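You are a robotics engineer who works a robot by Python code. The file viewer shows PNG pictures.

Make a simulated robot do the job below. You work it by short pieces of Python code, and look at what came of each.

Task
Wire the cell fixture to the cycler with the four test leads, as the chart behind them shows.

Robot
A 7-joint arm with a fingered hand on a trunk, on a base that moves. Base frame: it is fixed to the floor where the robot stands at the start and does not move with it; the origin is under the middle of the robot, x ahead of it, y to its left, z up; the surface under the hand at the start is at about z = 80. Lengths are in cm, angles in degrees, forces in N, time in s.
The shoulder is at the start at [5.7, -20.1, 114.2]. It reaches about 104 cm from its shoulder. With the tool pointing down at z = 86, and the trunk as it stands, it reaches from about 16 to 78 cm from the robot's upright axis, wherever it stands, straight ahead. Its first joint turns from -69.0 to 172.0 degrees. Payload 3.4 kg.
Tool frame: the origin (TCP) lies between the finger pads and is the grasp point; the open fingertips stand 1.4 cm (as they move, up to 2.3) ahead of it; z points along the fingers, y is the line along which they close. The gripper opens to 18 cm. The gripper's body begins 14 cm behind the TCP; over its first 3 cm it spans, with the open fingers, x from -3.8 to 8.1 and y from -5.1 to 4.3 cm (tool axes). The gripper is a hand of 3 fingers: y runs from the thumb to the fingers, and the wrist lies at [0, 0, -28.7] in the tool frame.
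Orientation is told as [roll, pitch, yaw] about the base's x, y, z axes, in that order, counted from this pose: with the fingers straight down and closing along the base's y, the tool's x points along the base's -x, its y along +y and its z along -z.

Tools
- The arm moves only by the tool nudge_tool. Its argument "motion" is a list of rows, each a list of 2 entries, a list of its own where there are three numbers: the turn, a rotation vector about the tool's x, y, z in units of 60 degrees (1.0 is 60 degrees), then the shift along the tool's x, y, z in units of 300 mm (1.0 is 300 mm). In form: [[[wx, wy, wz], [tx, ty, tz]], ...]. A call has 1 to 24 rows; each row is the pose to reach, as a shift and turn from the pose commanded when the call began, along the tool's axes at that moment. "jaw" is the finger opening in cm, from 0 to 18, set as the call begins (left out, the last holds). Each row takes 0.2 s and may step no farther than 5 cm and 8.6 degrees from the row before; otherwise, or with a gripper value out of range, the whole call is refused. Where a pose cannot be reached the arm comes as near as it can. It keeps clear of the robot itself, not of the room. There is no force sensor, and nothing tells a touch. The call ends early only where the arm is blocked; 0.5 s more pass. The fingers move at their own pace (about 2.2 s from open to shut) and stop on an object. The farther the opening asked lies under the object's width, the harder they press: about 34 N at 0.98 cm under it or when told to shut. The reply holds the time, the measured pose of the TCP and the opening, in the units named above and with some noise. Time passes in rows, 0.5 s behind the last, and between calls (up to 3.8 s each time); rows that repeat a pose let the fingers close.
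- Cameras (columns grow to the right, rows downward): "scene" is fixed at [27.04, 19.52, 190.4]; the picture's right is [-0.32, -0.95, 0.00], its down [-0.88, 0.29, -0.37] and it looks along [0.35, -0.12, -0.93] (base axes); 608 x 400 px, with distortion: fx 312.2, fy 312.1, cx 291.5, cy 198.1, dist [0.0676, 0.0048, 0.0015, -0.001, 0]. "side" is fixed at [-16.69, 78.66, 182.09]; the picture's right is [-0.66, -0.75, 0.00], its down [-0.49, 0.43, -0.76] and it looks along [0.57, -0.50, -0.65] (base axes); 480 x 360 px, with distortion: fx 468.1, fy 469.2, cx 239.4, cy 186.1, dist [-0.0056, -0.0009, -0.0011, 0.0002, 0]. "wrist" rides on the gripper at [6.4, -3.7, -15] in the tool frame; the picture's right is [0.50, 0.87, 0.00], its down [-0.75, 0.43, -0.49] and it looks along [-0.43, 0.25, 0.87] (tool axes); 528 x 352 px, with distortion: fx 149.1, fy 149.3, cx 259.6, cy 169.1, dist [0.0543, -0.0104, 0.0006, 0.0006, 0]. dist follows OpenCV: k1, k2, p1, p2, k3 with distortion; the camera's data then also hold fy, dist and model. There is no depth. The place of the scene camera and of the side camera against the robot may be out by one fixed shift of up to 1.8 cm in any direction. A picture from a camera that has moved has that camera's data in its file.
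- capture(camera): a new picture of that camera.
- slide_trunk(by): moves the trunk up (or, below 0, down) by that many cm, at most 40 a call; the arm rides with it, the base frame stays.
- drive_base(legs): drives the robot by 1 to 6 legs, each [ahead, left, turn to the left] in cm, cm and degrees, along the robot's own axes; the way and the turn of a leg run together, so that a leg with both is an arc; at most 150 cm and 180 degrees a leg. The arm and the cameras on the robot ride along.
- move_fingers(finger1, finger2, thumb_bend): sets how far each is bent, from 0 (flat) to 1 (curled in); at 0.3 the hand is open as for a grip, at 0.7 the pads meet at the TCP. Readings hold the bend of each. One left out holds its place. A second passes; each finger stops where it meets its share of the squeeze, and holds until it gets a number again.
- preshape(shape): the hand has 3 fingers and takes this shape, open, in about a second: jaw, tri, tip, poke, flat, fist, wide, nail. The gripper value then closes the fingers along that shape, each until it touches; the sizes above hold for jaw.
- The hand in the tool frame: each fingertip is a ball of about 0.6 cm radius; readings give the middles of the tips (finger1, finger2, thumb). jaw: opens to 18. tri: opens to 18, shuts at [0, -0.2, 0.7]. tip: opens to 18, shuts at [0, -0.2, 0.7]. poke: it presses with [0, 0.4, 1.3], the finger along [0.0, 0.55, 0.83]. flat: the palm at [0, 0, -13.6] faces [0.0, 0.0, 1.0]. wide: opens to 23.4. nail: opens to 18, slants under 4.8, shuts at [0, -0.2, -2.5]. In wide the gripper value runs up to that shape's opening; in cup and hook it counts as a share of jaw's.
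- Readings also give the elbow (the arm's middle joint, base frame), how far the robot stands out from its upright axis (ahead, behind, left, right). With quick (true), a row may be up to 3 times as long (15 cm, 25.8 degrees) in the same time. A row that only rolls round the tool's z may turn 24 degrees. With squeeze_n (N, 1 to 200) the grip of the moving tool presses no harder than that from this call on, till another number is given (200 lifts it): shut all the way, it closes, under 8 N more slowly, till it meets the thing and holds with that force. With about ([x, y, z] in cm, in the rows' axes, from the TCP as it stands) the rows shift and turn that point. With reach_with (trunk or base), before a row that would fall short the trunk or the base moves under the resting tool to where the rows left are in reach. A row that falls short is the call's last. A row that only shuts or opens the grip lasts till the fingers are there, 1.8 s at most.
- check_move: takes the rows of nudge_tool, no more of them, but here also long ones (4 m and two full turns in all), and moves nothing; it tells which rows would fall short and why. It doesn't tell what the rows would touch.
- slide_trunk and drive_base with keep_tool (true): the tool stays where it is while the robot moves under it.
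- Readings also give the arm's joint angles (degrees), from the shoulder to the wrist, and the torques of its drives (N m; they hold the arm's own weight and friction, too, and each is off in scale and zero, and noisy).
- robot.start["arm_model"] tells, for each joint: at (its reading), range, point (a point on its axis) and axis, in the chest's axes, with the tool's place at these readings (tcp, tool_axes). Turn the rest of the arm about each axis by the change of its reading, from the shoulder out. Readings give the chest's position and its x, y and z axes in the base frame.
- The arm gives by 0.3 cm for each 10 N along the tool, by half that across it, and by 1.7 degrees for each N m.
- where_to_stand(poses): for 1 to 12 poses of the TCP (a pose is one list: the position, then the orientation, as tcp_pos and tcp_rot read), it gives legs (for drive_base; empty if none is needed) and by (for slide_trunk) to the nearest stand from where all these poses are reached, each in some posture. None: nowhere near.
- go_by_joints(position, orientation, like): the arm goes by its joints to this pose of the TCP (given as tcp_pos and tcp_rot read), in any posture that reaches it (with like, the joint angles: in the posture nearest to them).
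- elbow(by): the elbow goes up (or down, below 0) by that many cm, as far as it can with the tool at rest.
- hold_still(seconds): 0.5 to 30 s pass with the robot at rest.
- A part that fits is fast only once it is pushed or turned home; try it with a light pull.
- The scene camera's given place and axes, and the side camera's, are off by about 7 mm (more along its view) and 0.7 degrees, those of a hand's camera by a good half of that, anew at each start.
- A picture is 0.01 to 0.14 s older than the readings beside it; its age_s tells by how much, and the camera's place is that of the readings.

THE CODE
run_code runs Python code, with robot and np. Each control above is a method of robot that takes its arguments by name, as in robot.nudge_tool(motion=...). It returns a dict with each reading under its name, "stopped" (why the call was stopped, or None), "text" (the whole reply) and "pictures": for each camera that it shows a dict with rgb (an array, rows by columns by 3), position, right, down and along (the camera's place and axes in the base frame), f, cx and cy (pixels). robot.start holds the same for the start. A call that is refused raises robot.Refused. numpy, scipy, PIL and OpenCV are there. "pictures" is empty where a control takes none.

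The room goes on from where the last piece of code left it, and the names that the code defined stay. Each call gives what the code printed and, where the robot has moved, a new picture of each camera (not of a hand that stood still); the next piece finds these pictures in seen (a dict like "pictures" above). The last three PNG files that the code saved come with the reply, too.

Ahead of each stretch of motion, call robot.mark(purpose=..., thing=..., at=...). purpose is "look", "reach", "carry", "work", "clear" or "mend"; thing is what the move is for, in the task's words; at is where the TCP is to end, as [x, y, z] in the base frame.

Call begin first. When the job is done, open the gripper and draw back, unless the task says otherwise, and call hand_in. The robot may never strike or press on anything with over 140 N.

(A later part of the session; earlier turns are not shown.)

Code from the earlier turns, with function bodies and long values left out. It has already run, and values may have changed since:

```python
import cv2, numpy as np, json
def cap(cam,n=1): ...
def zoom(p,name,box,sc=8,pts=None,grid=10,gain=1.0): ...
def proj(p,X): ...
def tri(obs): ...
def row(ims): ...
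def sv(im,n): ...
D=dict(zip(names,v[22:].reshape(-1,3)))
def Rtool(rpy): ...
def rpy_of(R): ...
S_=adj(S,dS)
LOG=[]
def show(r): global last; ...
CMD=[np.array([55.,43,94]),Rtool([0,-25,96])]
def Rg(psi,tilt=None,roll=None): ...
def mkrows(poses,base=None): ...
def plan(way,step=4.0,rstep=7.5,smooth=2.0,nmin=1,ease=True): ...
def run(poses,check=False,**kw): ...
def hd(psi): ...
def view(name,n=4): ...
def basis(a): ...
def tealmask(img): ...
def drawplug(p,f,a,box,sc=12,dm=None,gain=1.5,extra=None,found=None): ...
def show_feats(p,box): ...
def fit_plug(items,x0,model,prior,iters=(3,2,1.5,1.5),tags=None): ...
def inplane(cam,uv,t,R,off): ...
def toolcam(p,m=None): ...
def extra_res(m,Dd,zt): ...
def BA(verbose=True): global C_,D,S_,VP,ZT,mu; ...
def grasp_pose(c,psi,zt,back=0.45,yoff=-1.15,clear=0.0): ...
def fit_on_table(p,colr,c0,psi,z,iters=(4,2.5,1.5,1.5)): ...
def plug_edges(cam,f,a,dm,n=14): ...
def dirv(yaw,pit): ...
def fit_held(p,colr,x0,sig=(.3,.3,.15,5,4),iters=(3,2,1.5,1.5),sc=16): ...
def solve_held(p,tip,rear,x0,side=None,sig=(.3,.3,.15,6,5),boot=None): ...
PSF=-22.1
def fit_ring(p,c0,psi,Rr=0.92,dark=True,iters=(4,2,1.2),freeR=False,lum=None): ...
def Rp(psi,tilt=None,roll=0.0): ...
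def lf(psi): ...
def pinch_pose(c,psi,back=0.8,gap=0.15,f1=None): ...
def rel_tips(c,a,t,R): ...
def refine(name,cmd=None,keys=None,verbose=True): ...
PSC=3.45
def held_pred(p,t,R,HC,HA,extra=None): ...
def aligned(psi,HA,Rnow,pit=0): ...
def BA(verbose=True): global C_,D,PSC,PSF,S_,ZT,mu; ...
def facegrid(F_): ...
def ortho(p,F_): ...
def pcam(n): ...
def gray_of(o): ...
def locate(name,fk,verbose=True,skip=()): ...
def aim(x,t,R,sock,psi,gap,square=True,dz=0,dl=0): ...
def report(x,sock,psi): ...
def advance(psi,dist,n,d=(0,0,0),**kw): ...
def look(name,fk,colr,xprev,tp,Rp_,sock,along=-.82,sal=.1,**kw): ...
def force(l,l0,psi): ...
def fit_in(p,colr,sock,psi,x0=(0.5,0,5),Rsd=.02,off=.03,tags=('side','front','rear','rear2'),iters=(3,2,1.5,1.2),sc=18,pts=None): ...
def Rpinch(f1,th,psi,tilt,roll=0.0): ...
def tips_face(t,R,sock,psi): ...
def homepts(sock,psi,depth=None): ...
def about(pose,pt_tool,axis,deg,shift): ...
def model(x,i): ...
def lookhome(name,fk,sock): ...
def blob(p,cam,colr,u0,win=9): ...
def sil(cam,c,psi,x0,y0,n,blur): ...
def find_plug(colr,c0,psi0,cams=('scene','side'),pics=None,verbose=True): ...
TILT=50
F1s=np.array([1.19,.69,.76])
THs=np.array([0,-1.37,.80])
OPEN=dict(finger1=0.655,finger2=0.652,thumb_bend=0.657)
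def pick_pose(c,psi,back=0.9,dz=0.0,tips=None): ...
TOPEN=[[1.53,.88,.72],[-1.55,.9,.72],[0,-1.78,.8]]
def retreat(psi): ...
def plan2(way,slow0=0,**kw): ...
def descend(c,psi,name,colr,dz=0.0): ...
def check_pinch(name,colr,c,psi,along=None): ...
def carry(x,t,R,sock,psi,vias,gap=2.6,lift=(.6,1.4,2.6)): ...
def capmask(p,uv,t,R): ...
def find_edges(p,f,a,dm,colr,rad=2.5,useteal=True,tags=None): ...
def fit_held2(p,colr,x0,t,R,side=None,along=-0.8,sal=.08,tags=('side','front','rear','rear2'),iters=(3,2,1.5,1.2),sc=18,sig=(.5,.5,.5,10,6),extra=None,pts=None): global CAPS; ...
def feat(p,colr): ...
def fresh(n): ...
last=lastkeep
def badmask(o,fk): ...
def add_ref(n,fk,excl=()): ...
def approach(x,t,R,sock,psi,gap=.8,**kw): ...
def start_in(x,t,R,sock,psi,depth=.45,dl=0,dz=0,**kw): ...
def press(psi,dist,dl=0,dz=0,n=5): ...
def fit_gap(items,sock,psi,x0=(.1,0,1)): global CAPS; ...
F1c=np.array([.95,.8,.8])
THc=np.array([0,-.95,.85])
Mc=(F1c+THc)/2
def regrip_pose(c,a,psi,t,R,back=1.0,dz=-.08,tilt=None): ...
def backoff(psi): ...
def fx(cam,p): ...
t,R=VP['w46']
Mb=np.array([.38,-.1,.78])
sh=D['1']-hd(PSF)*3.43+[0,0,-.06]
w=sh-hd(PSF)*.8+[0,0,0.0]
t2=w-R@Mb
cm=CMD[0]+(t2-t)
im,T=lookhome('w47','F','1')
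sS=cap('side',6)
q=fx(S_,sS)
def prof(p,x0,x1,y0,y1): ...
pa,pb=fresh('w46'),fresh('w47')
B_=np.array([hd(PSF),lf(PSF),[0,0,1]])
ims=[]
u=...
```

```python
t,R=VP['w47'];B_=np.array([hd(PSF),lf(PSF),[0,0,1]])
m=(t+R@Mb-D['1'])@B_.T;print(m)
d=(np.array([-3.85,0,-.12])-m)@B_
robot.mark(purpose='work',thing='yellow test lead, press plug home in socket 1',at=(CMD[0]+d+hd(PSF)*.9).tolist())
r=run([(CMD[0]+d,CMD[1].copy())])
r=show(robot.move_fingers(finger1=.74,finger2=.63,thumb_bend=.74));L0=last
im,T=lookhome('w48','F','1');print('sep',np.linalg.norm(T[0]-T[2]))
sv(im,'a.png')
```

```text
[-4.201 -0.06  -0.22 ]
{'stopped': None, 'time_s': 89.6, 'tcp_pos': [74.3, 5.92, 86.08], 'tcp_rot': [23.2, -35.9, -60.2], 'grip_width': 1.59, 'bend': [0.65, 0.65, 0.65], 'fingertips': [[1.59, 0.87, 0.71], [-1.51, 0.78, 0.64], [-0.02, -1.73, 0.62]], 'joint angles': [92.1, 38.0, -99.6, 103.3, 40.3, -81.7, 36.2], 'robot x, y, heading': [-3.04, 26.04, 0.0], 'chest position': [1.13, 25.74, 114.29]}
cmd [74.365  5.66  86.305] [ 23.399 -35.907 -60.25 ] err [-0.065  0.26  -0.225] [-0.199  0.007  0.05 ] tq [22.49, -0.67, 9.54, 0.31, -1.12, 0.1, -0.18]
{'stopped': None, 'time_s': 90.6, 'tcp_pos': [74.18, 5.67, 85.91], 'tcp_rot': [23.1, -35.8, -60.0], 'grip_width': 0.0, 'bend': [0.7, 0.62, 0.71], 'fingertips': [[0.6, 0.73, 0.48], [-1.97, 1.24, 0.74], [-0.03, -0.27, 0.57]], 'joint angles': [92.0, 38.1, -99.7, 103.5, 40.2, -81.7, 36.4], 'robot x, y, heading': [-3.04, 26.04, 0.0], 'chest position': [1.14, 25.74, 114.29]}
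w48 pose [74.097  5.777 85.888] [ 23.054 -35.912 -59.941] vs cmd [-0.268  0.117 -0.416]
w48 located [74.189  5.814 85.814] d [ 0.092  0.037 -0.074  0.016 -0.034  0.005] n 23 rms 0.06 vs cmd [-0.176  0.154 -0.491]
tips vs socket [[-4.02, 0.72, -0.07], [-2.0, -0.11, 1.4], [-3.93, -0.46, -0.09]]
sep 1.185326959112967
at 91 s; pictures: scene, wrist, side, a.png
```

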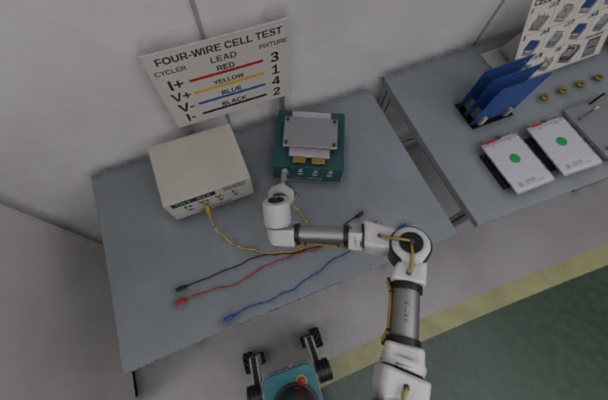

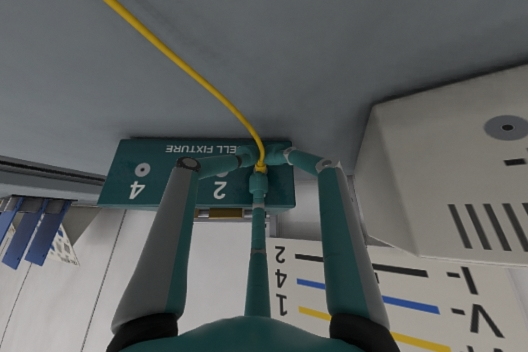

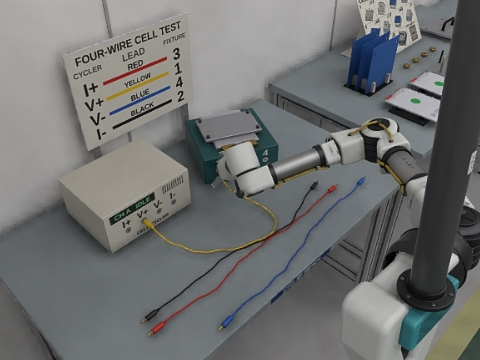

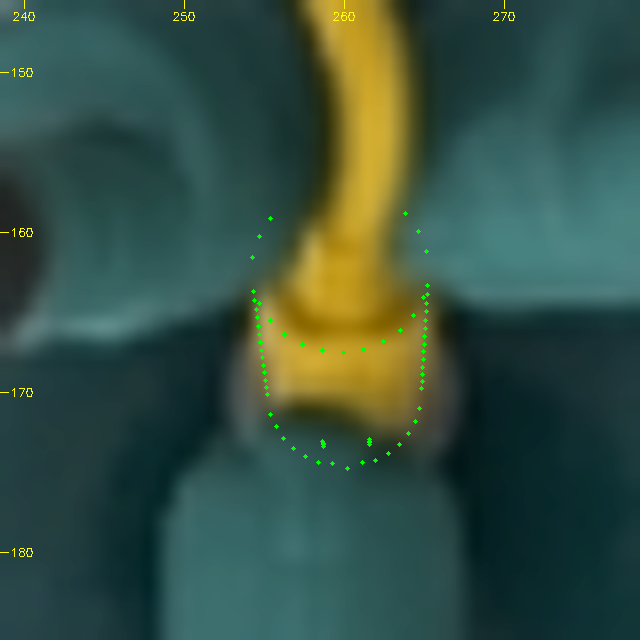

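```python
Lfree=LOG[-2]
force(last,Lfree,PSF)
r=press(PSF,.6,dz=.15,n=3)
force(last,Lfree,PSF)
im2,T=lookhome('w49','F','1');print('sep',np.linalg.norm(T[0]-T[2]))
sv(row([im,im2]),'a.png')
```

```text
hand pushes with (along,left,up) N: [4.4 0.4 3.5]
{'stopped': None, 'time_s': 91.5, 'tcp_pos': [74.19, 5.75, 86.02], 'tcp_rot': [22.8, -35.7, -59.7], 'grip_width': 0.0, 'bend': [0.7, 0.63, 0.71], 'fingertips': [[0.66, 0.51, 0.59], [-1.87, 1.12, 0.76], [-0.05, -0.51, 0.64]], 'joint angles': [92.1, 37.9, -99.5, 103.0, 40.8, -81.5, 35.6], 'robot x, y, heading': [-3.04, 26.05, 0.0], 'chest position': [1.07, 25.79, 114.29]}
cmd [74.92   5.433 86.455] [ 23.399 -35.907 -60.25 ] err [-0.73   0.317 -0.435] [-0.599  0.207  0.55 ] tq [31.69, 2.59, 14.12, -5.1, -4.78, -0.1, -0.08]
hand pushes with (along,left,up) N: [13.4  0.7  6.8]
w49 pose [74.257  5.783 86.061] [ 22.793 -35.774 -59.71 ] vs cmd [-0.662  0.35  -0.393]
w49 located [74.329  5.805 85.943] d [ 0.071  0.023 -0.119 -0.007 -0.004  0.036] n 24 rms 0.05 vs cmd [-0.591  0.373 -0.512]
tips vs socket [[-3.94, 0.6, -0.13], [-1.96, -0.12, 1.41], [-3.84, -0.64, -0.08]]
sep 1.243784547258888
at 91 s; pictures: scene, wrist, side, a.png
```

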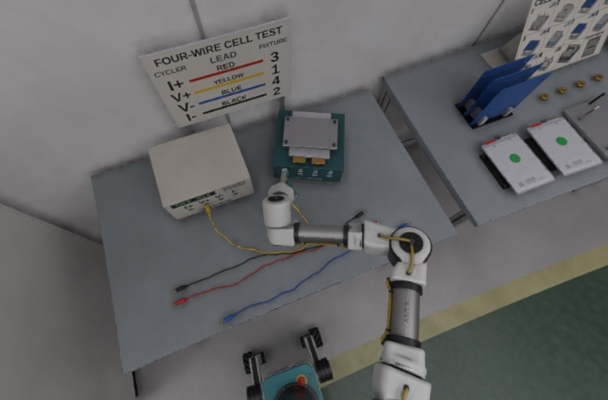

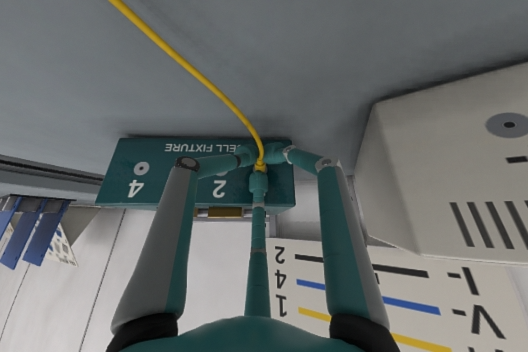

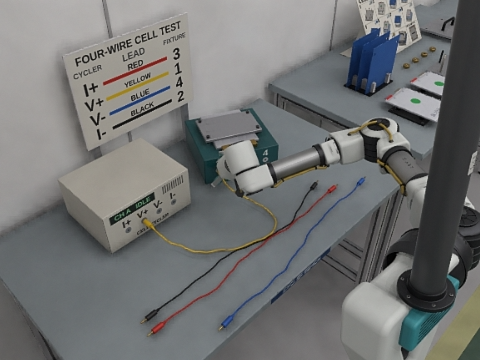

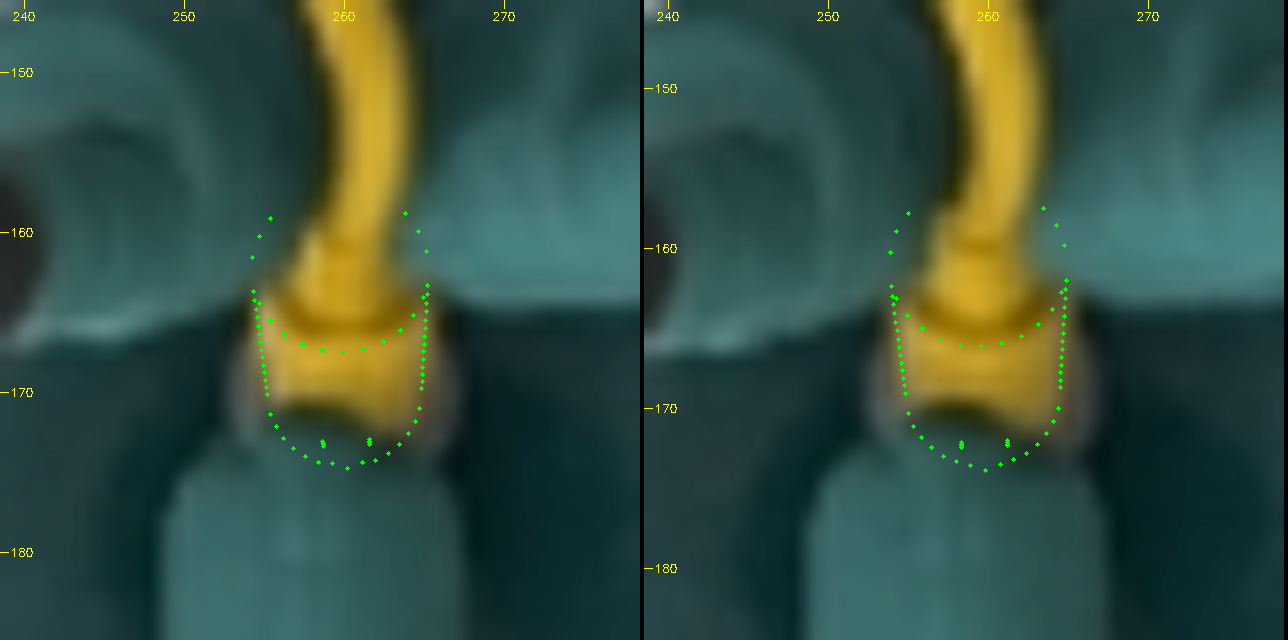

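```python
r=press(PSF,.5,dz=-.3,n=3)
force(last,Lfree,PSF)
im3,T=lookhome('w50','F','1');print('sep',np.linalg.norm(T[0]-T[2]))
sv(row([im2,im3]),'a.png')
```

```text
{'stopped': None, 'time_s': 92.6, 'tcp_pos': [74.75, 5.54, 85.88], 'tcp_rot': [22.9, -35.7, -59.8], 'grip_width': 0.0, 'bend': [0.71, 0.62, 0.72], 'fingertips': [[0.64, 0.04, 0.46], [-2.14, 1.32, 0.67], [0.0, -0.3, 0.64]], 'joint angles': [91.8, 37.8, -99.5, 101.8, 40.7, -80.7, 35.2], 'robot x, y, heading': [-3.04, 26.04, 0.0], 'chest position': [0.89, 25.76, 114.3]}
cmd [75.382  5.243 86.155] [ 23.399 -35.907 -60.25 ] err [-0.632  0.297 -0.275] [-0.499  0.207  0.45 ] tq [29.5, 3.2, 12.37, -4.68, -4.71, 0.38, -0.13]
hand pushes with (along,left,up) N: [16.   2.   3.3]
w50 pose [74.828  5.601 85.858] [ 22.868 -35.795 -59.811] vs cmd [-0.555  0.358 -0.296]
w50 located [74.796  5.562 85.791] d [-0.031 -0.039 -0.067 -0.013 -0.011 -0.018] n 24 rms 0.05 vs cmd [-0.586  0.319 -0.363]
tips vs socket [[-3.66, 0.14, -0.32], [-1.25, -0.13, 1.55], [-3.26, -0.48, -0.19]]
sep 0.7467261881037774
at 93 s; pictures: scene, wrist, side, a.png
```

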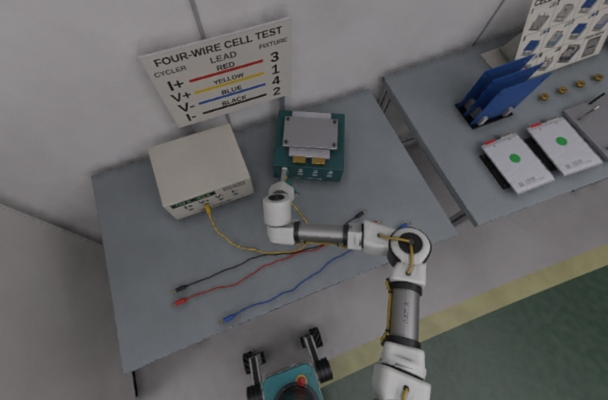

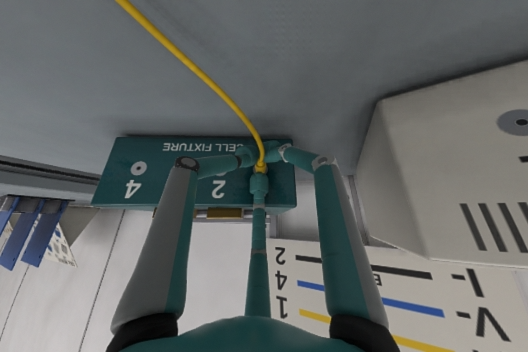

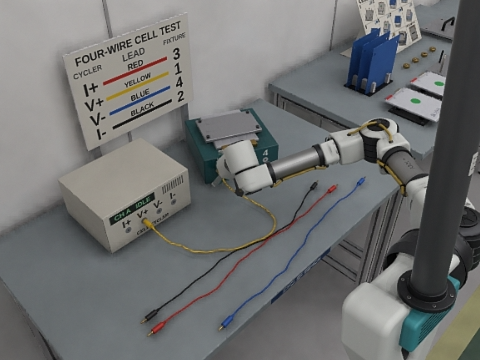

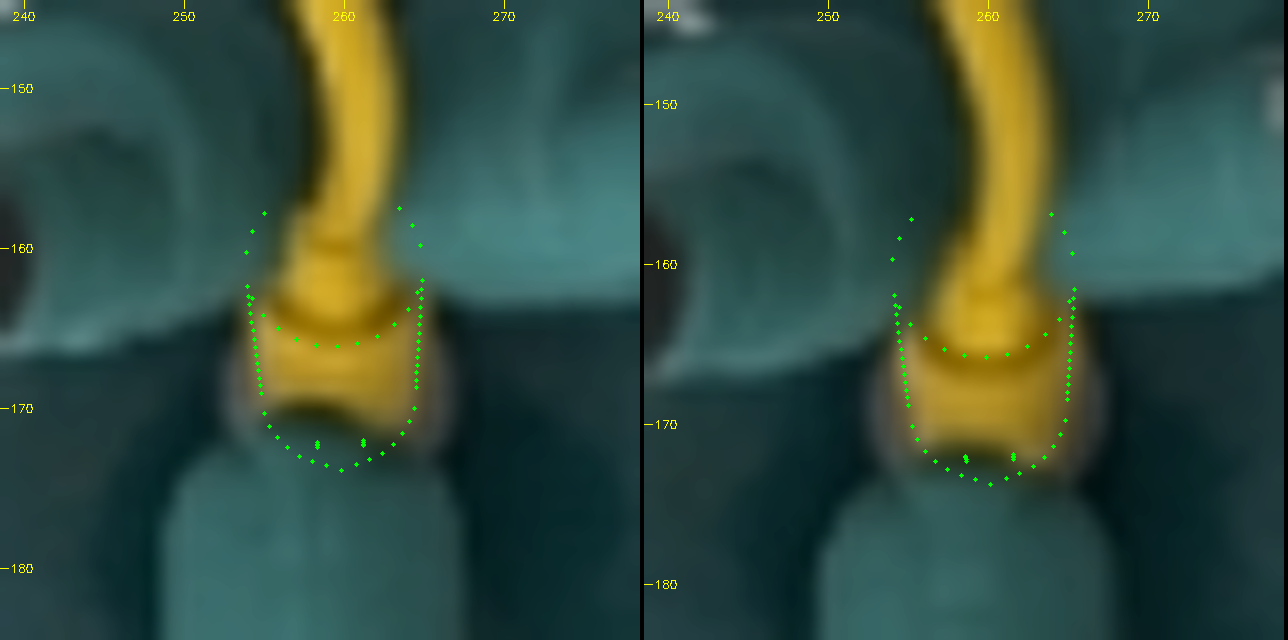

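```python
robot.mark(purpose='clear',thing='yellow test lead in socket 1',at=[74.15,5.83,91.74])
r=press(PSF,-.7,dz=-.1,n=1)
r=show(robot.move_fingers(**OPEN))
tgt=np.array([74.15,5.83,91.74])
r=run(plan([(CMD[0]-hd(PSF)*.5+[0,0,1.6],CMD[1].copy()),(tgt,CMD[1].copy())],step=2.4,rstep=6,smooth=.5))
view('w51',6);p=locate('w51','F');t,R=VP['w51']
x,im,c_,a_=fit_gap([(p,'y')],'1',PSF)
ims=[]
for n in('w46','w51'):
    p=fresh(n);u=proj(p,D['1']-hd(PSF)*1.5)[0];ims.append(drawplug(p,D['1'],hd(PSF),(u[0]-14,u[1]-17,u[0]+14,u[1]+15),20,gain=1.3))
sv(row(ims),'a.png')
```

```text
{'stopped': None, 'time_s': 93.2, 'tcp_pos': [74.74, 5.5, 85.98], 'tcp_rot': [23.1, -36.2, -60.0], 'grip_width': 0.0, 'bend': [0.71, 0.62, 0.72], 'fingertips': [[0.64, 0.04, 0.46], [-2.09, 1.3, 0.77], [0.0, -0.3, 0.64]], 'joint angles': [91.7, 38.0, -99.4, 102.5, 40.0, -81.2, 35.6], 'robot x, y, heading': [-3.03, 26.04, 0.0], 'chest position': [1.06, 25.68, 114.39]}
cmd [74.735  5.509 86.055] [ 23.399 -35.907 -60.25 ] err [ 0.005 -0.009 -0.075] [-0.299 -0.293  0.25 ] tq [27.0, 1.8, 11.87, -1.57, -2.98, -0.16, -0.02]
{'stopped': None, 'time_s': 94.6, 'tcp_pos': [74.92, 5.54, 86.15], 'tcp_rot': [23.3, -36.0, -60.0], 'grip_width': 1.47, 'bend': [0.66, 0.6, 0.64], 'fingertips': [[1.6, 0.6, 0.55], [-2.27, 1.72, 0.78], [-0.02, -1.91, 0.74]], 'joint angles': [91.9, 37.9, -99.3, 102.3, 40.2, -81.2, 35.5], 'robot x, y, heading': [-3.04, 26.04, 0.0], 'chest position': [1.06, 25.73, 114.33]}
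{'stopped': None, 'time_s': 96.0, 'tcp_pos': [74.22, 5.87, 91.87], 'tcp_rot': [23.3, -36.0, -60.0], 'grip_width': 1.55, 'bend': [0.65, 0.65, 0.65], 'fingertips': [[1.49, 0.83, 0.64], [-1.53, 0.87, 0.72], [0.05, -1.84, 0.64]], 'joint angles': [96.1, 38.4, -96.7, 105.0, 44.9, -85.3, 33.5], 'robot x, y, heading': [-3.03, 26.04, 0.0], 'chest position': [1.03, 25.68, 114.47]}
cmd [74.15  5.83 91.74] [ 23.399 -35.907 -60.25 ] err [0.07 0.04 0.13] [-0.099 -0.093  0.25 ] tq [23.35, -0.56, 9.68, -0.26, -1.06, -0.07, -0.11]
w51 pose [74.208  5.923 91.859] [ 23.346 -36.023 -60.079] vs cmd [0.058 0.093 0.119]
w51 located [74.185  5.939 91.711] d [-0.023  0.016 -0.148  0.038 -0.004 -0.007] n 22 rms 0.04 vs cmd [ 0.035  0.109 -0.029]
GAP,yaw,pitch,R,off [ 0.108 -0.346  1.161  0.658 -0.001 -0.   ] sd [0.061 0.479 0.853 0.009 0.013 0.02 ] n 55 cost 9.2
at 96 s; pictures: scene, wrist, side, a.png
```

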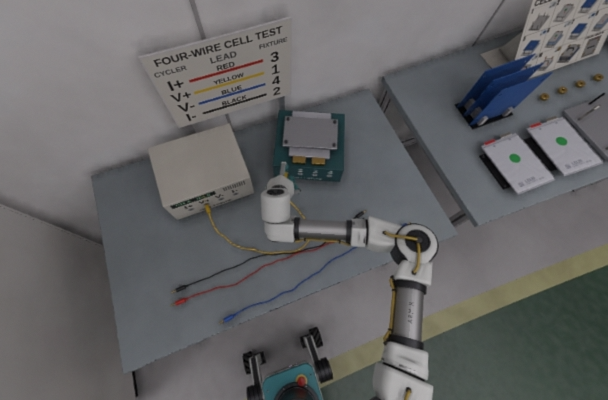

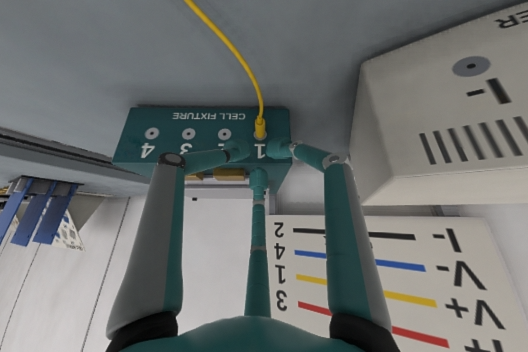

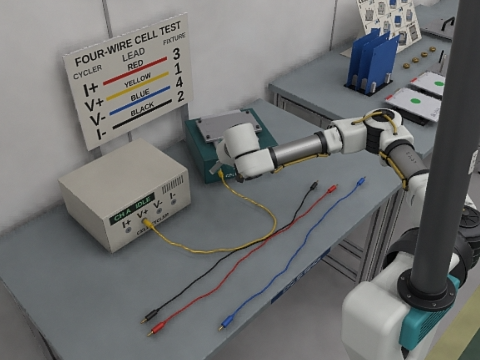

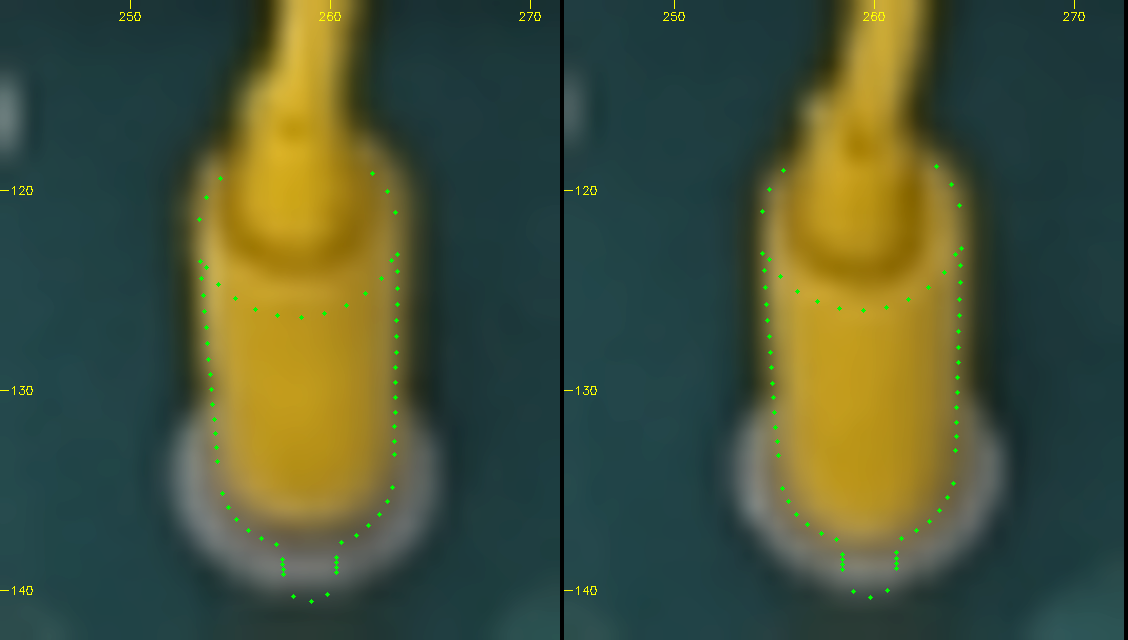

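```python
im=add_ref('w51','F',excl=[(5,12,-4,4)]) if False else None
Mn=np.array([.3,.03,.6])
def Bm(psi): return np.array([hd(psi),lf(psi),[0,0,1.]])
def rel(sock,psi,v): return D[sock]+np.array(v,float)@Bm(psi)
Rn=Rpinch(F1s,THs,PSC,50);tn=rel('V+',PSC,[-4.03,0,-.08])-Rn@Mn
hov=tn+[0,0,5.5]-hd(PSC)*.5
print(tn,hov,rpy_of(Rn))
ps=plan([(np.array([70.3,16,92.2]),Rpinch(F1s,THs,-10,46)),(hov,Rn)],step=4.5,rstep=8,smooth=4)
run(ps,check=True)
robot.mark(purpose='reach',thing='yellow test lead, plug in cycler socket V+',at=tn.tolist())
r=run(ps)
view('w52',6);p=locate('w52','C');t,R=VP['w52']
x,im,c_,a_=fit_gap([(p,'y')],'V+',PSC)
u=proj(p,D['V+']-hd(PSC)*1.5)[0]
sv(row([im,drawplug(p,D['V+'],hd(PSC),(u[0]-18,u[1]-18,u[0]+18,u[1]+18),20,gain=1.3)]),'a.png')
```

```text
[70.528 35.037 85.927] [70.028 35.008 91.427] [ 30.184 -41.969 -38.968]
every row is in reach
fingertips at the last pose, as now bent (base frame): [[69.9, 36.5, 90.2], [71.7, 35.2, 92.3], [70.1, 33.5, 90.3]]
{'stopped': None, 'time_s': 98.1, 'tcp_pos': [70.08, 35.12, 91.37], 'tcp_rot': [30.0, -42.0, -38.7], 'grip_width': 1.55, 'bend': [0.65, 0.65, 0.65], 'fingertips': [[1.49, 0.83, 0.64], [-1.53, 0.87, 0.72], [0.05, -1.84, 0.64]], 'joint angles': [94.4, 15.3, -100.6, 104.9, 33.6, -82.1, 35.6], 'robot x, y, heading': [-3.03, 26.04, 0.0], 'chest position': [0.99, 25.86, 114.33]}
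cmd [70.028 35.008 91.427] [ 30.184 -41.969 -38.968] err [ 0.052  0.112 -0.057] [-0.184 -0.031  0.268] tq [22.37, -0.53, 9.63, 0.41, -1.18, 0.04, -0.09]
w52 pose [70.081 35.124 91.384] [ 29.983 -42.022 -38.744] vs cmd [ 0.052  0.116 -0.043]
w52 located [70.08  35.127 91.441] d [-0.001  0.003  0.057  0.09   0.018 -0.013] n 39 rms 0.07 vs cmd [0.052 0.119 0.014]
GAP,yaw,pitch,R,off [ 0.339 -0.472  0.424  0.636  0.002 -0.002] sd [0.08  0.422 0.775 0.009 0.013 0.02 ] n 57 cost 8.7
at 98 s; pictures: scene, wrist, side, a.png
```

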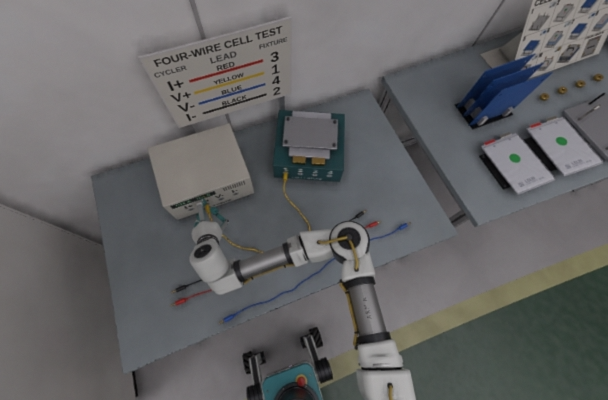

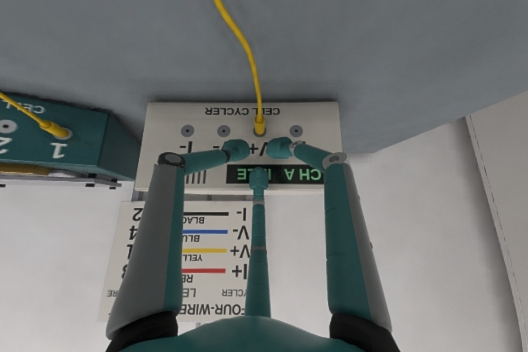

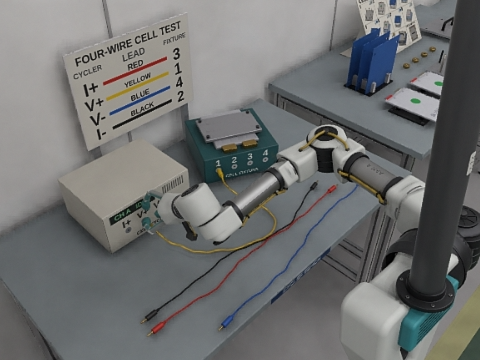

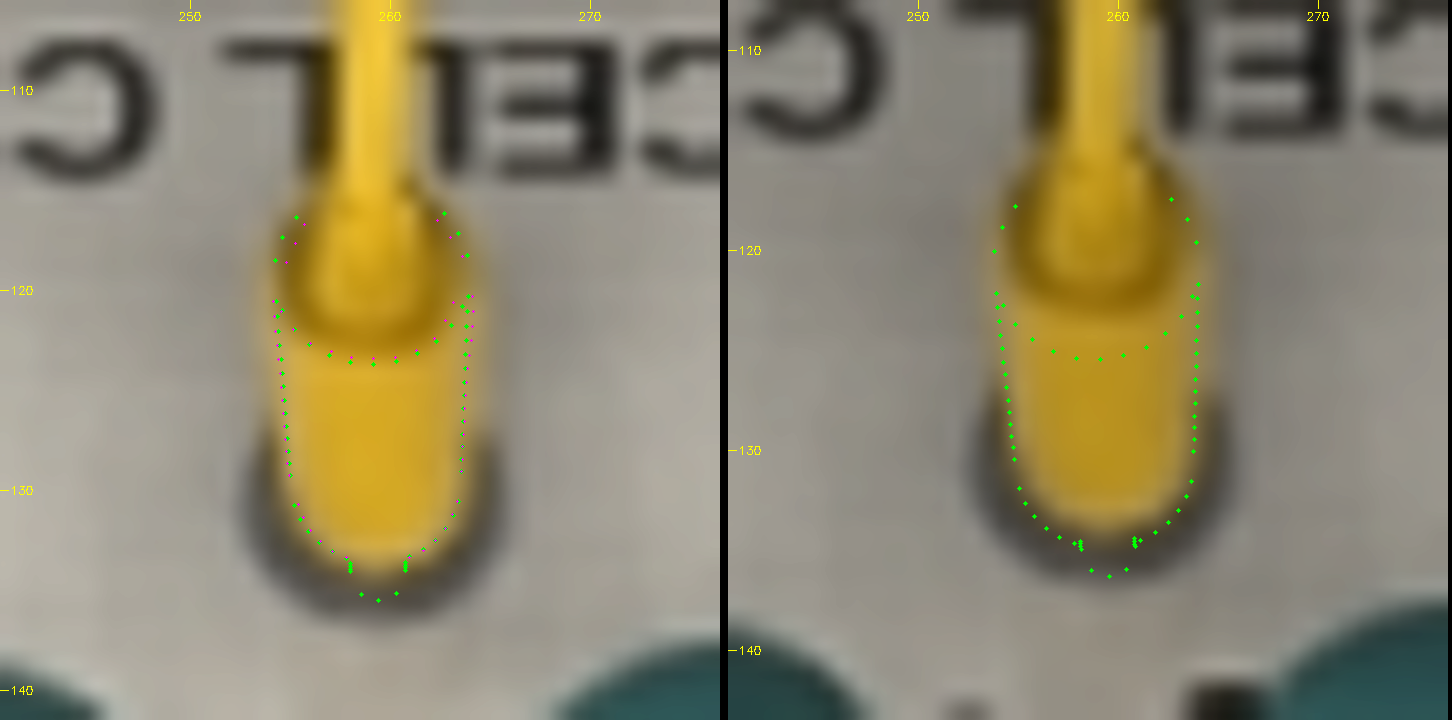

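```python
q=fresh('w52');u=proj(q,D['1']-hd(PSF)*1.5)[0];imF=row([zoom(q,None,(u[0]-22,u[1]-16,u[0]+22,u[1]+16),14,gain=1.4),drawplug(q,D['1'],hd(PSF),(u[0]-22,u[1]-16,u[0]+22,u[1]+16),14,gain=1.4)]);sv(imF,'b.png')
def neck_cmd(sock,psi,gap,t,R,up=-.06,left=0,behind=.6):
    Rs=Rpinch(F1s,THs,psi,TILT);t2=rel(sock,psi,[-3-gap-behind,left,up])-Rs@Mn
    return CMD[0]+(t2-t),Rs@R.T@CMD[1]
cm,Rc=neck_cmd('V+',PSC,.38,t,R)
r=run(plan([(cm+[0,0,2.0]-hd(PSC)*.1,Rc),(cm,Rc)],step=2.2,rstep=5,smooth=.5),squeeze_n=30)
Lfree=last
im,T=lookhome('w53','C','V+');t,R=VP['w53'];print('closed mid would be',(t+R@Mn-D['V+'])@Bm(PSC).T)
sv(im,'a.png')
```

```text
{'stopped': None, 'time_s': 99.3, 'tcp_pos': [70.56, 35.04, 85.92], 'tcp_rot': [30.1, -42.0, -38.8], 'grip_width': 1.55, 'bend': [0.65, 0.65, 0.65], 'fingertips': [[1.49, 0.83, 0.64], [-1.51, 0.94, 0.76], [0.05, -1.84, 0.64]], 'joint angles': [89.7, 14.9, -104.0, 101.7, 28.1, -78.7, 37.8], 'robot x, y, heading': [-3.03, 26.04, 0.0], 'chest position': [1.11, 25.89, 114.54]}
cmd [70.526 34.921 85.932] [ 30.307 -41.986 -39.126] err [ 0.034  0.119 -0.012] [-0.207 -0.014  0.326] tq [22.65, -1.66, 8.99, 0.52, -1.13, 0.07, 0.0]
w53 pose [70.462 35.054 85.871] [ 30.101 -42.012 -38.839] vs cmd [-0.063  0.134 -0.061]
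w53 located [70.451 35.048 85.814] d [-0.011 -0.007 -0.057  0.076  0.022  0.004] n 68 rms 0.06 vs cmd [-0.075  0.127 -0.118]
tips vs socket [[-4.47, 1.3, -0.72], [-2.68, -0.1, 1.25], [-4.56, -1.73, -0.75]]
closed mid would be [-4.106  0.016 -0.193]
at 99 s; pictures: scene, wrist, side, b.png, a.png
```

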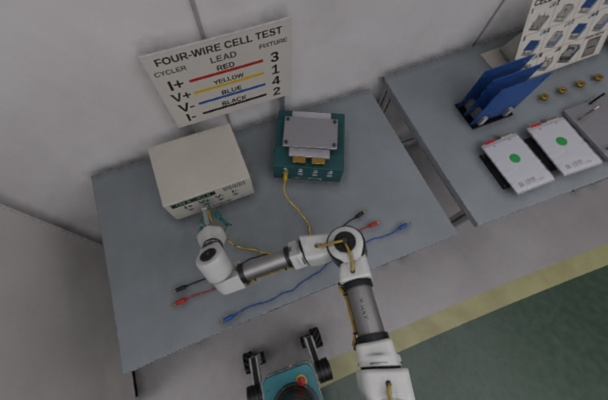

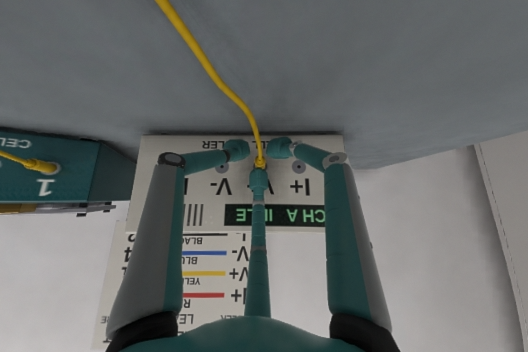

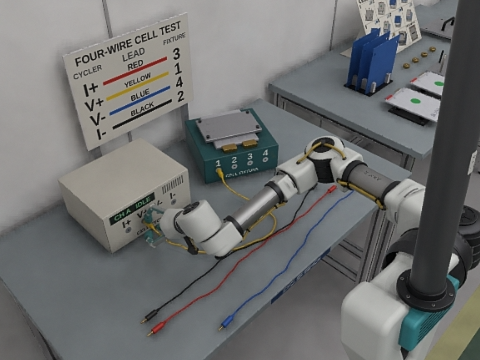

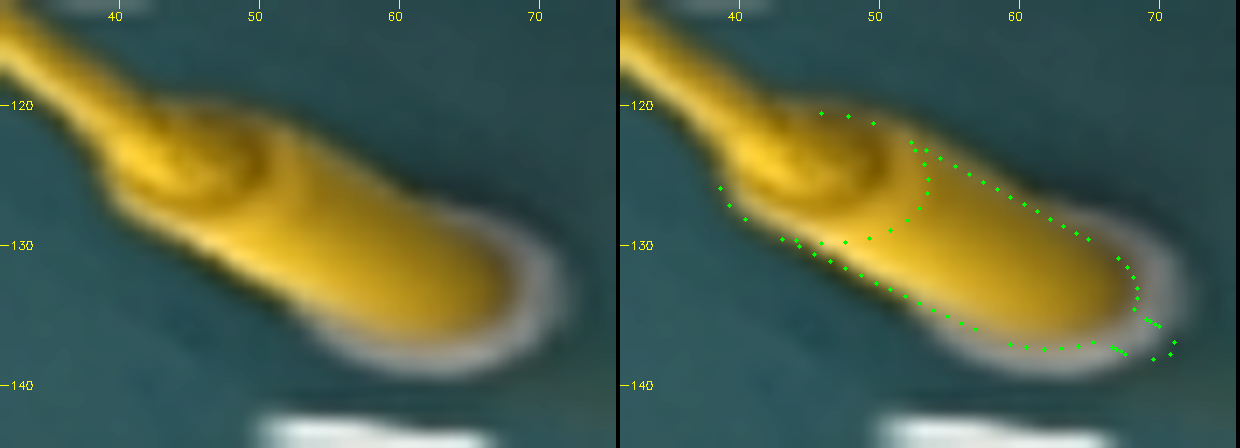

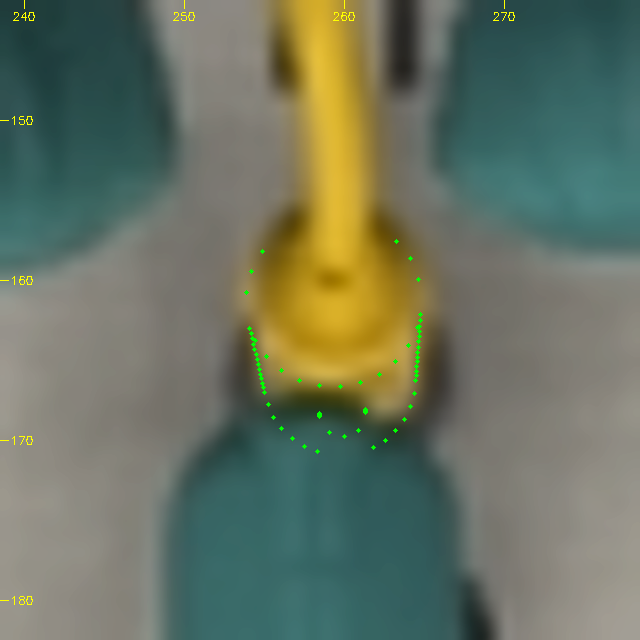

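```python
robot.mark(purpose='work',thing='yellow test lead, press plug home in V+',at=(CMD[0]+hd(PSC)*.8).tolist())
r=show(robot.move_fingers(finger1=.73,thumb_bend=.73));force(last,Lfree,PSC)
T=np.array(last['fingertips']);print('sep',np.linalg.norm(T[0]-T[2]))
r=press(PSC,1.35,dz=.1,n=5);force(last,Lfree,PSC)
im,T=lookhome('w54','C','V+');print('sep',np.linalg.norm(T[0]-T[2]))
sv(im,'a.png')
```

```text
{'stopped': None, 'time_s': 100.6, 'tcp_pos': [70.42, 34.9, 85.7], 'tcp_rot': [30.3, -42.1, -38.9], 'grip_width': 0.02, 'bend': [0.7, 0.64, 0.72], 'fingertips': [[0.59, 0.02, 0.55], [-1.58, 1.21, 0.85], [0.02, -0.1, 0.61]], 'joint angles': [89.6, 15.0, -104.1, 101.9, 27.7, -78.9, 38.0], 'robot x, y, heading': [-3.04, 26.04, 0.0], 'chest position': [0.89, 25.7, 114.65]}
hand pushes with (along,left,up) N: [4.3 3.2 1.6]
sep 0.585576638878294
{'stopped': None, 'time_s': 102.2, 'tcp_pos': [71.55, 34.57, 85.26], 'tcp_rot': [29.6, -41.9, -38.9], 'grip_width': 0.02, 'bend': [0.71, 0.62, 0.72], 'fingertips': [[0.59, 0.02, 0.55], [-2.14, 1.23, 0.92], [0.07, 0.04, 0.56]], 'joint angles': [89.3, 14.4, -103.9, 99.2, 28.4, -77.5, 36.8], 'robot x, y, heading': [-3.04, 26.04, 0.0], 'chest position': [0.9, 25.7, 114.51]}
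cmd [71.873 34.998 86.032] [ 30.307 -41.986 -39.126] err [-0.323 -0.428 -0.772] [-0.707  0.086  0.226] tq [31.7, -5.11, 15.57, 0.34, -4.92, 1.74, -0.04]
hand pushes with (along,left,up) N: [7.8 7.3 9.7]
w54 pose [71.611 34.628 85.265] [ 29.657 -41.968 -38.955] vs cmd [-0.262 -0.37  -0.767]
w54 located [71.633 34.6   85.257] d [ 0.022 -0.029 -0.008  0.041  0.009  0.043] n 43 rms 0.06 vs cmd [-0.241 -0.399 -0.775]
tips vs socket [[-3.15, -0.37, -0.92], [-0.96, -0.69, 1.11], [-2.85, -0.61, -0.57]]
sep 0.5204805471869266
at 102 s; pictures: scene, wrist, side, a.png
```

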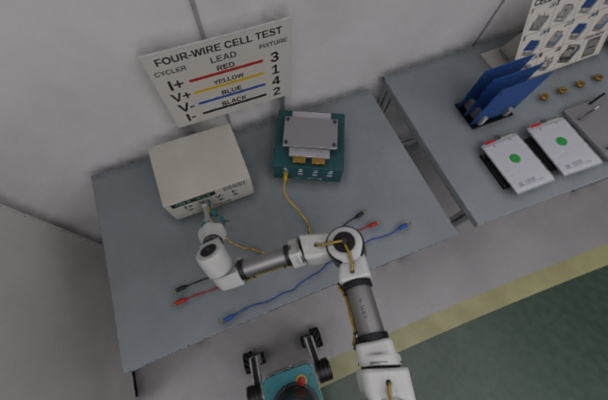

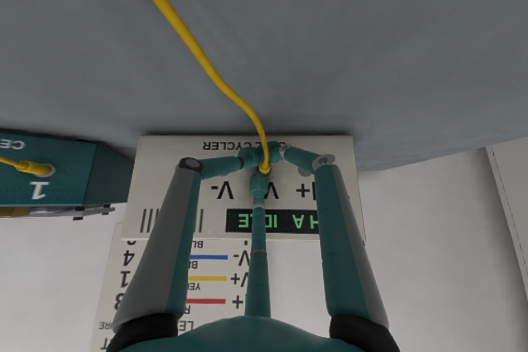

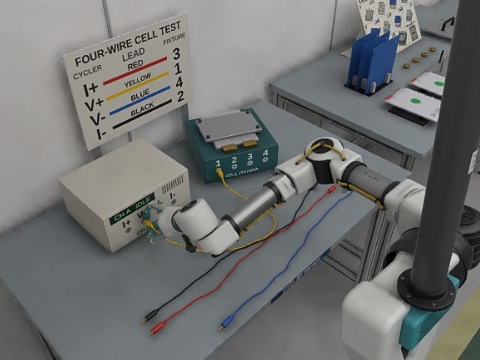

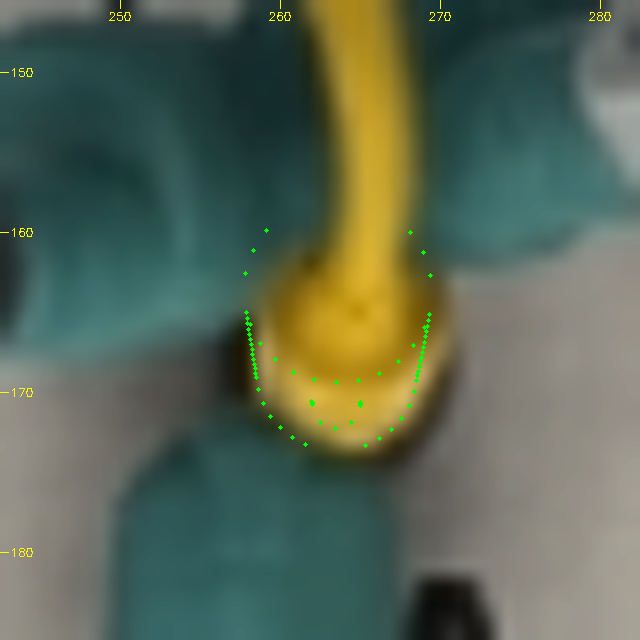

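```python
robot.mark(purpose='mend',thing='yellow test lead, pinch the neck at V+ anew',at=(cm+[0,0,.35]).tolist())
r=run([(cm+hd(PSC)*.6+[0,0,-.15],Rc),(cm+[0,0,-.05],Rc)])
r=show(robot.move_fingers(finger1=.665,finger2=.648,thumb_bend=.667))
r=run([(cm+[0,0,.38]+hd(PSC)*.1,Rc)]);Lfree=last
im,T=lookhome('w55','C','V+');t,R=VP['w55'];print('closed mid would be',(t+R@Mn-D['V+'])@Bm(PSC).T)
p=fresh('w53');u=proj(p,D['V+']-hd(PSC)*1.5)[0]
sv(row([drawplug(p,*homepts('V+',PSC),(u[0]-20,u[1]-20,u[0]+20,u[1]+20),16,gain=1.3),im]),'a.png')
```

```text
{'stopped': None, 'time_s': 103.2, 'tcp_pos': [70.52, 35.05, 85.55], 'tcp_rot': [30.3, -42.1, -39.1], 'grip_width': 0.02, 'bend': [0.71, 0.68, 0.71], 'fingertips': [[0.48, -0.02, 0.43], [-1.57, -0.44, 0.47], [0.03, -0.43, 0.6]], 'joint angles': [89.1, 14.7, -103.7, 101.4, 27.4, -79.0, 37.8], 'robot x, y, heading': [-3.02, 26.05, 0.0], 'chest position': [1.11, 25.81, 114.46]}
cmd [70.526 34.921 85.882] [ 30.307 -41.986 -39.126] err [-0.006  0.129 -0.332] [-0.007 -0.114  0.026] tq [25.39, -2.65, 11.51, 2.08, -2.07, 0.37, -0.02]
{'stopped': None, 'time_s': 104.2, 'tcp_pos': [70.46, 35.15, 85.82], 'tcp_rot': [30.4, -42.1, -39.1], 'grip_width': 1.27, 'bend': [0.66, 0.64, 0.66], 'fingertips': [[1.38, 0.9, 0.76], [-1.87, 1.1, 0.81], [-0.03, -1.57, 0.73]], 'joint angles': [89.1, 14.8, -103.6, 101.5, 27.4, -79.0, 37.8], 'robot x, y, heading': [-3.04, 26.04, 0.0], 'chest position': [0.94, 25.77, 114.53]}
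{'stopped': None, 'time_s': 104.9, 'tcp_pos': [70.69, 34.97, 86.3], 'tcp_rot': [30.4, -42.1, -39.1], 'grip_width': 1.27, 'bend': [0.66, 0.64, 0.66], 'fingertips': [[1.38, 0.9, 0.76], [-1.78, 1.02, 0.69], [-0.03, -1.57, 0.73]], 'joint angles': [89.4, 14.8, -103.3, 101.5, 27.9, -79.1, 37.4], 'robot x, y, heading': [-3.04, 26.04, 0.0], 'chest position': [0.93, 25.77, 114.53]}
cmd [70.626 34.926 86.312] [ 30.307 -41.986 -39.126] err [ 0.064  0.044 -0.012] [ 0.093 -0.114  0.026] tq [23.73, -0.73, 9.43, 1.12, -1.03, -0.09, -0.13]
w55 pose [70.609 35.084 86.231] [ 30.339 -42.09  -39.095] vs cmd [-0.017  0.157 -0.082]
w55 located [70.607 35.066 86.2  ] d [-0.002 -0.018 -0.03   0.085  0.02  -0.003] n 63 rms 0.05 vs cmd [-0.018  0.139 -0.112]
tips vs socket [[-4.13, 1.32, -0.3], [-2.41, -0.16, 1.9], [-4.2, -1.53, -0.27]]
closed mid would be [-3.947  0.025  0.195]
at 105 s; pictures: scene, wrist, side, a.png
```

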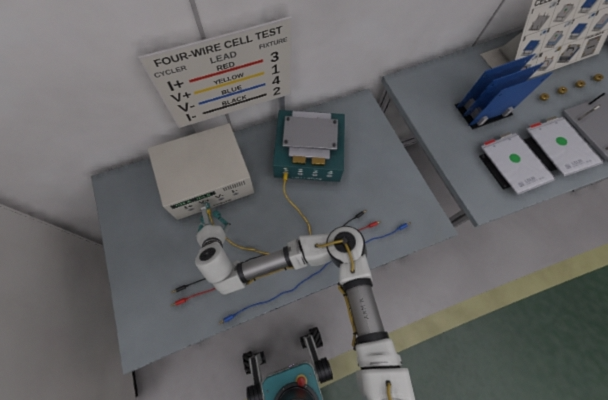

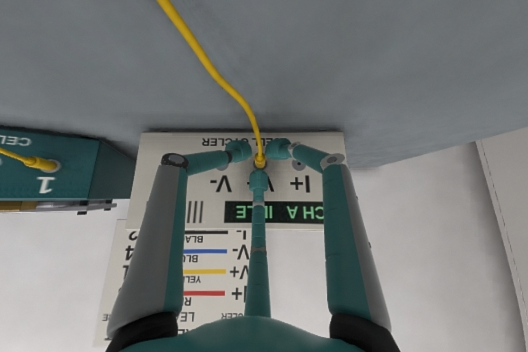

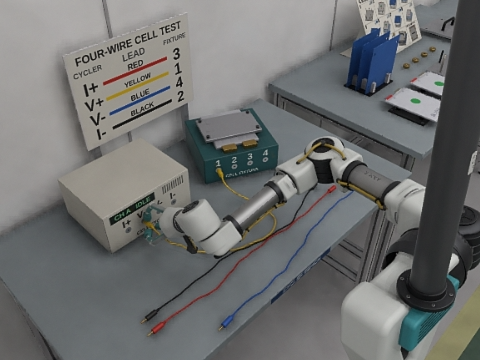

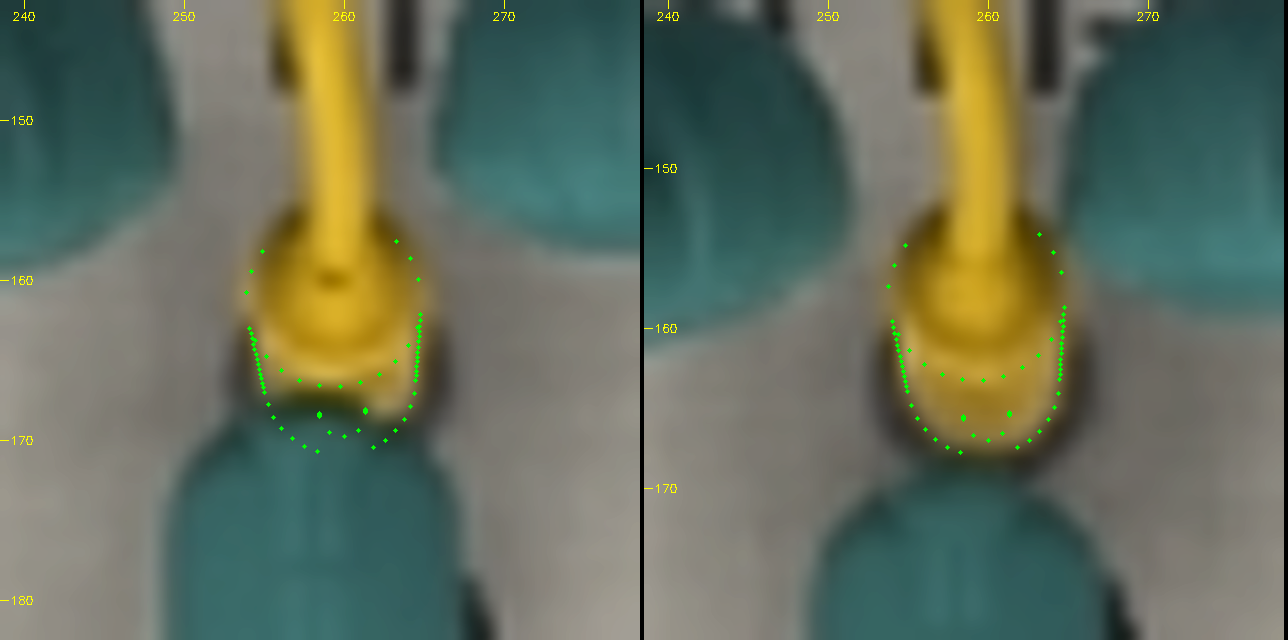

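```python
r=show(robot.move_fingers(finger1=.73,thumb_bend=.73));force(last,Lfree,PSC)
im,T=lookhome('w56','C','V+');print('sep',np.linalg.norm(T[0]-T[2]))
sv(im,'a.png')
```

```text
{'stopped': None, 'time_s': 105.9, 'tcp_pos': [70.46, 34.76, 86.16], 'tcp_rot': [30.1, -42.0, -39.0], 'grip_width': 0.0, 'bend': [0.68, 0.64, 0.72], 'fingertips': [[0.67, 0.9, 0.59], [-1.78, 1.02, 0.69], [-0.02, -0.2, 0.59]], 'joint angles': [89.4, 14.9, -103.4, 101.7, 28.1, -79.3, 37.4], 'robot x, y, heading': [-3.04, 26.04, 0.0], 'chest position': [0.94, 25.72, 114.52]}
hand pushes with (along,left,up) N: [4.7 3.6 3.4]
w56 pose [70.504 34.899 86.077] [ 30.135 -41.998 -39.046] vs cmd [-0.122 -0.027 -0.236]
w56 located [70.485 34.865 85.967] d [-0.019 -0.034 -0.11   0.011  0.024 -0.003] n 58 rms 0.05 vs cmd [-0.141 -0.062 -0.345]
tips vs socket [[-4.0, 0.77, 0.04], [-2.54, -0.36, 1.66], [-3.99, -0.53, 0.09]]
sep 1.2984991336154206
at 106 s; pictures: scene, wrist, side, a.png
```

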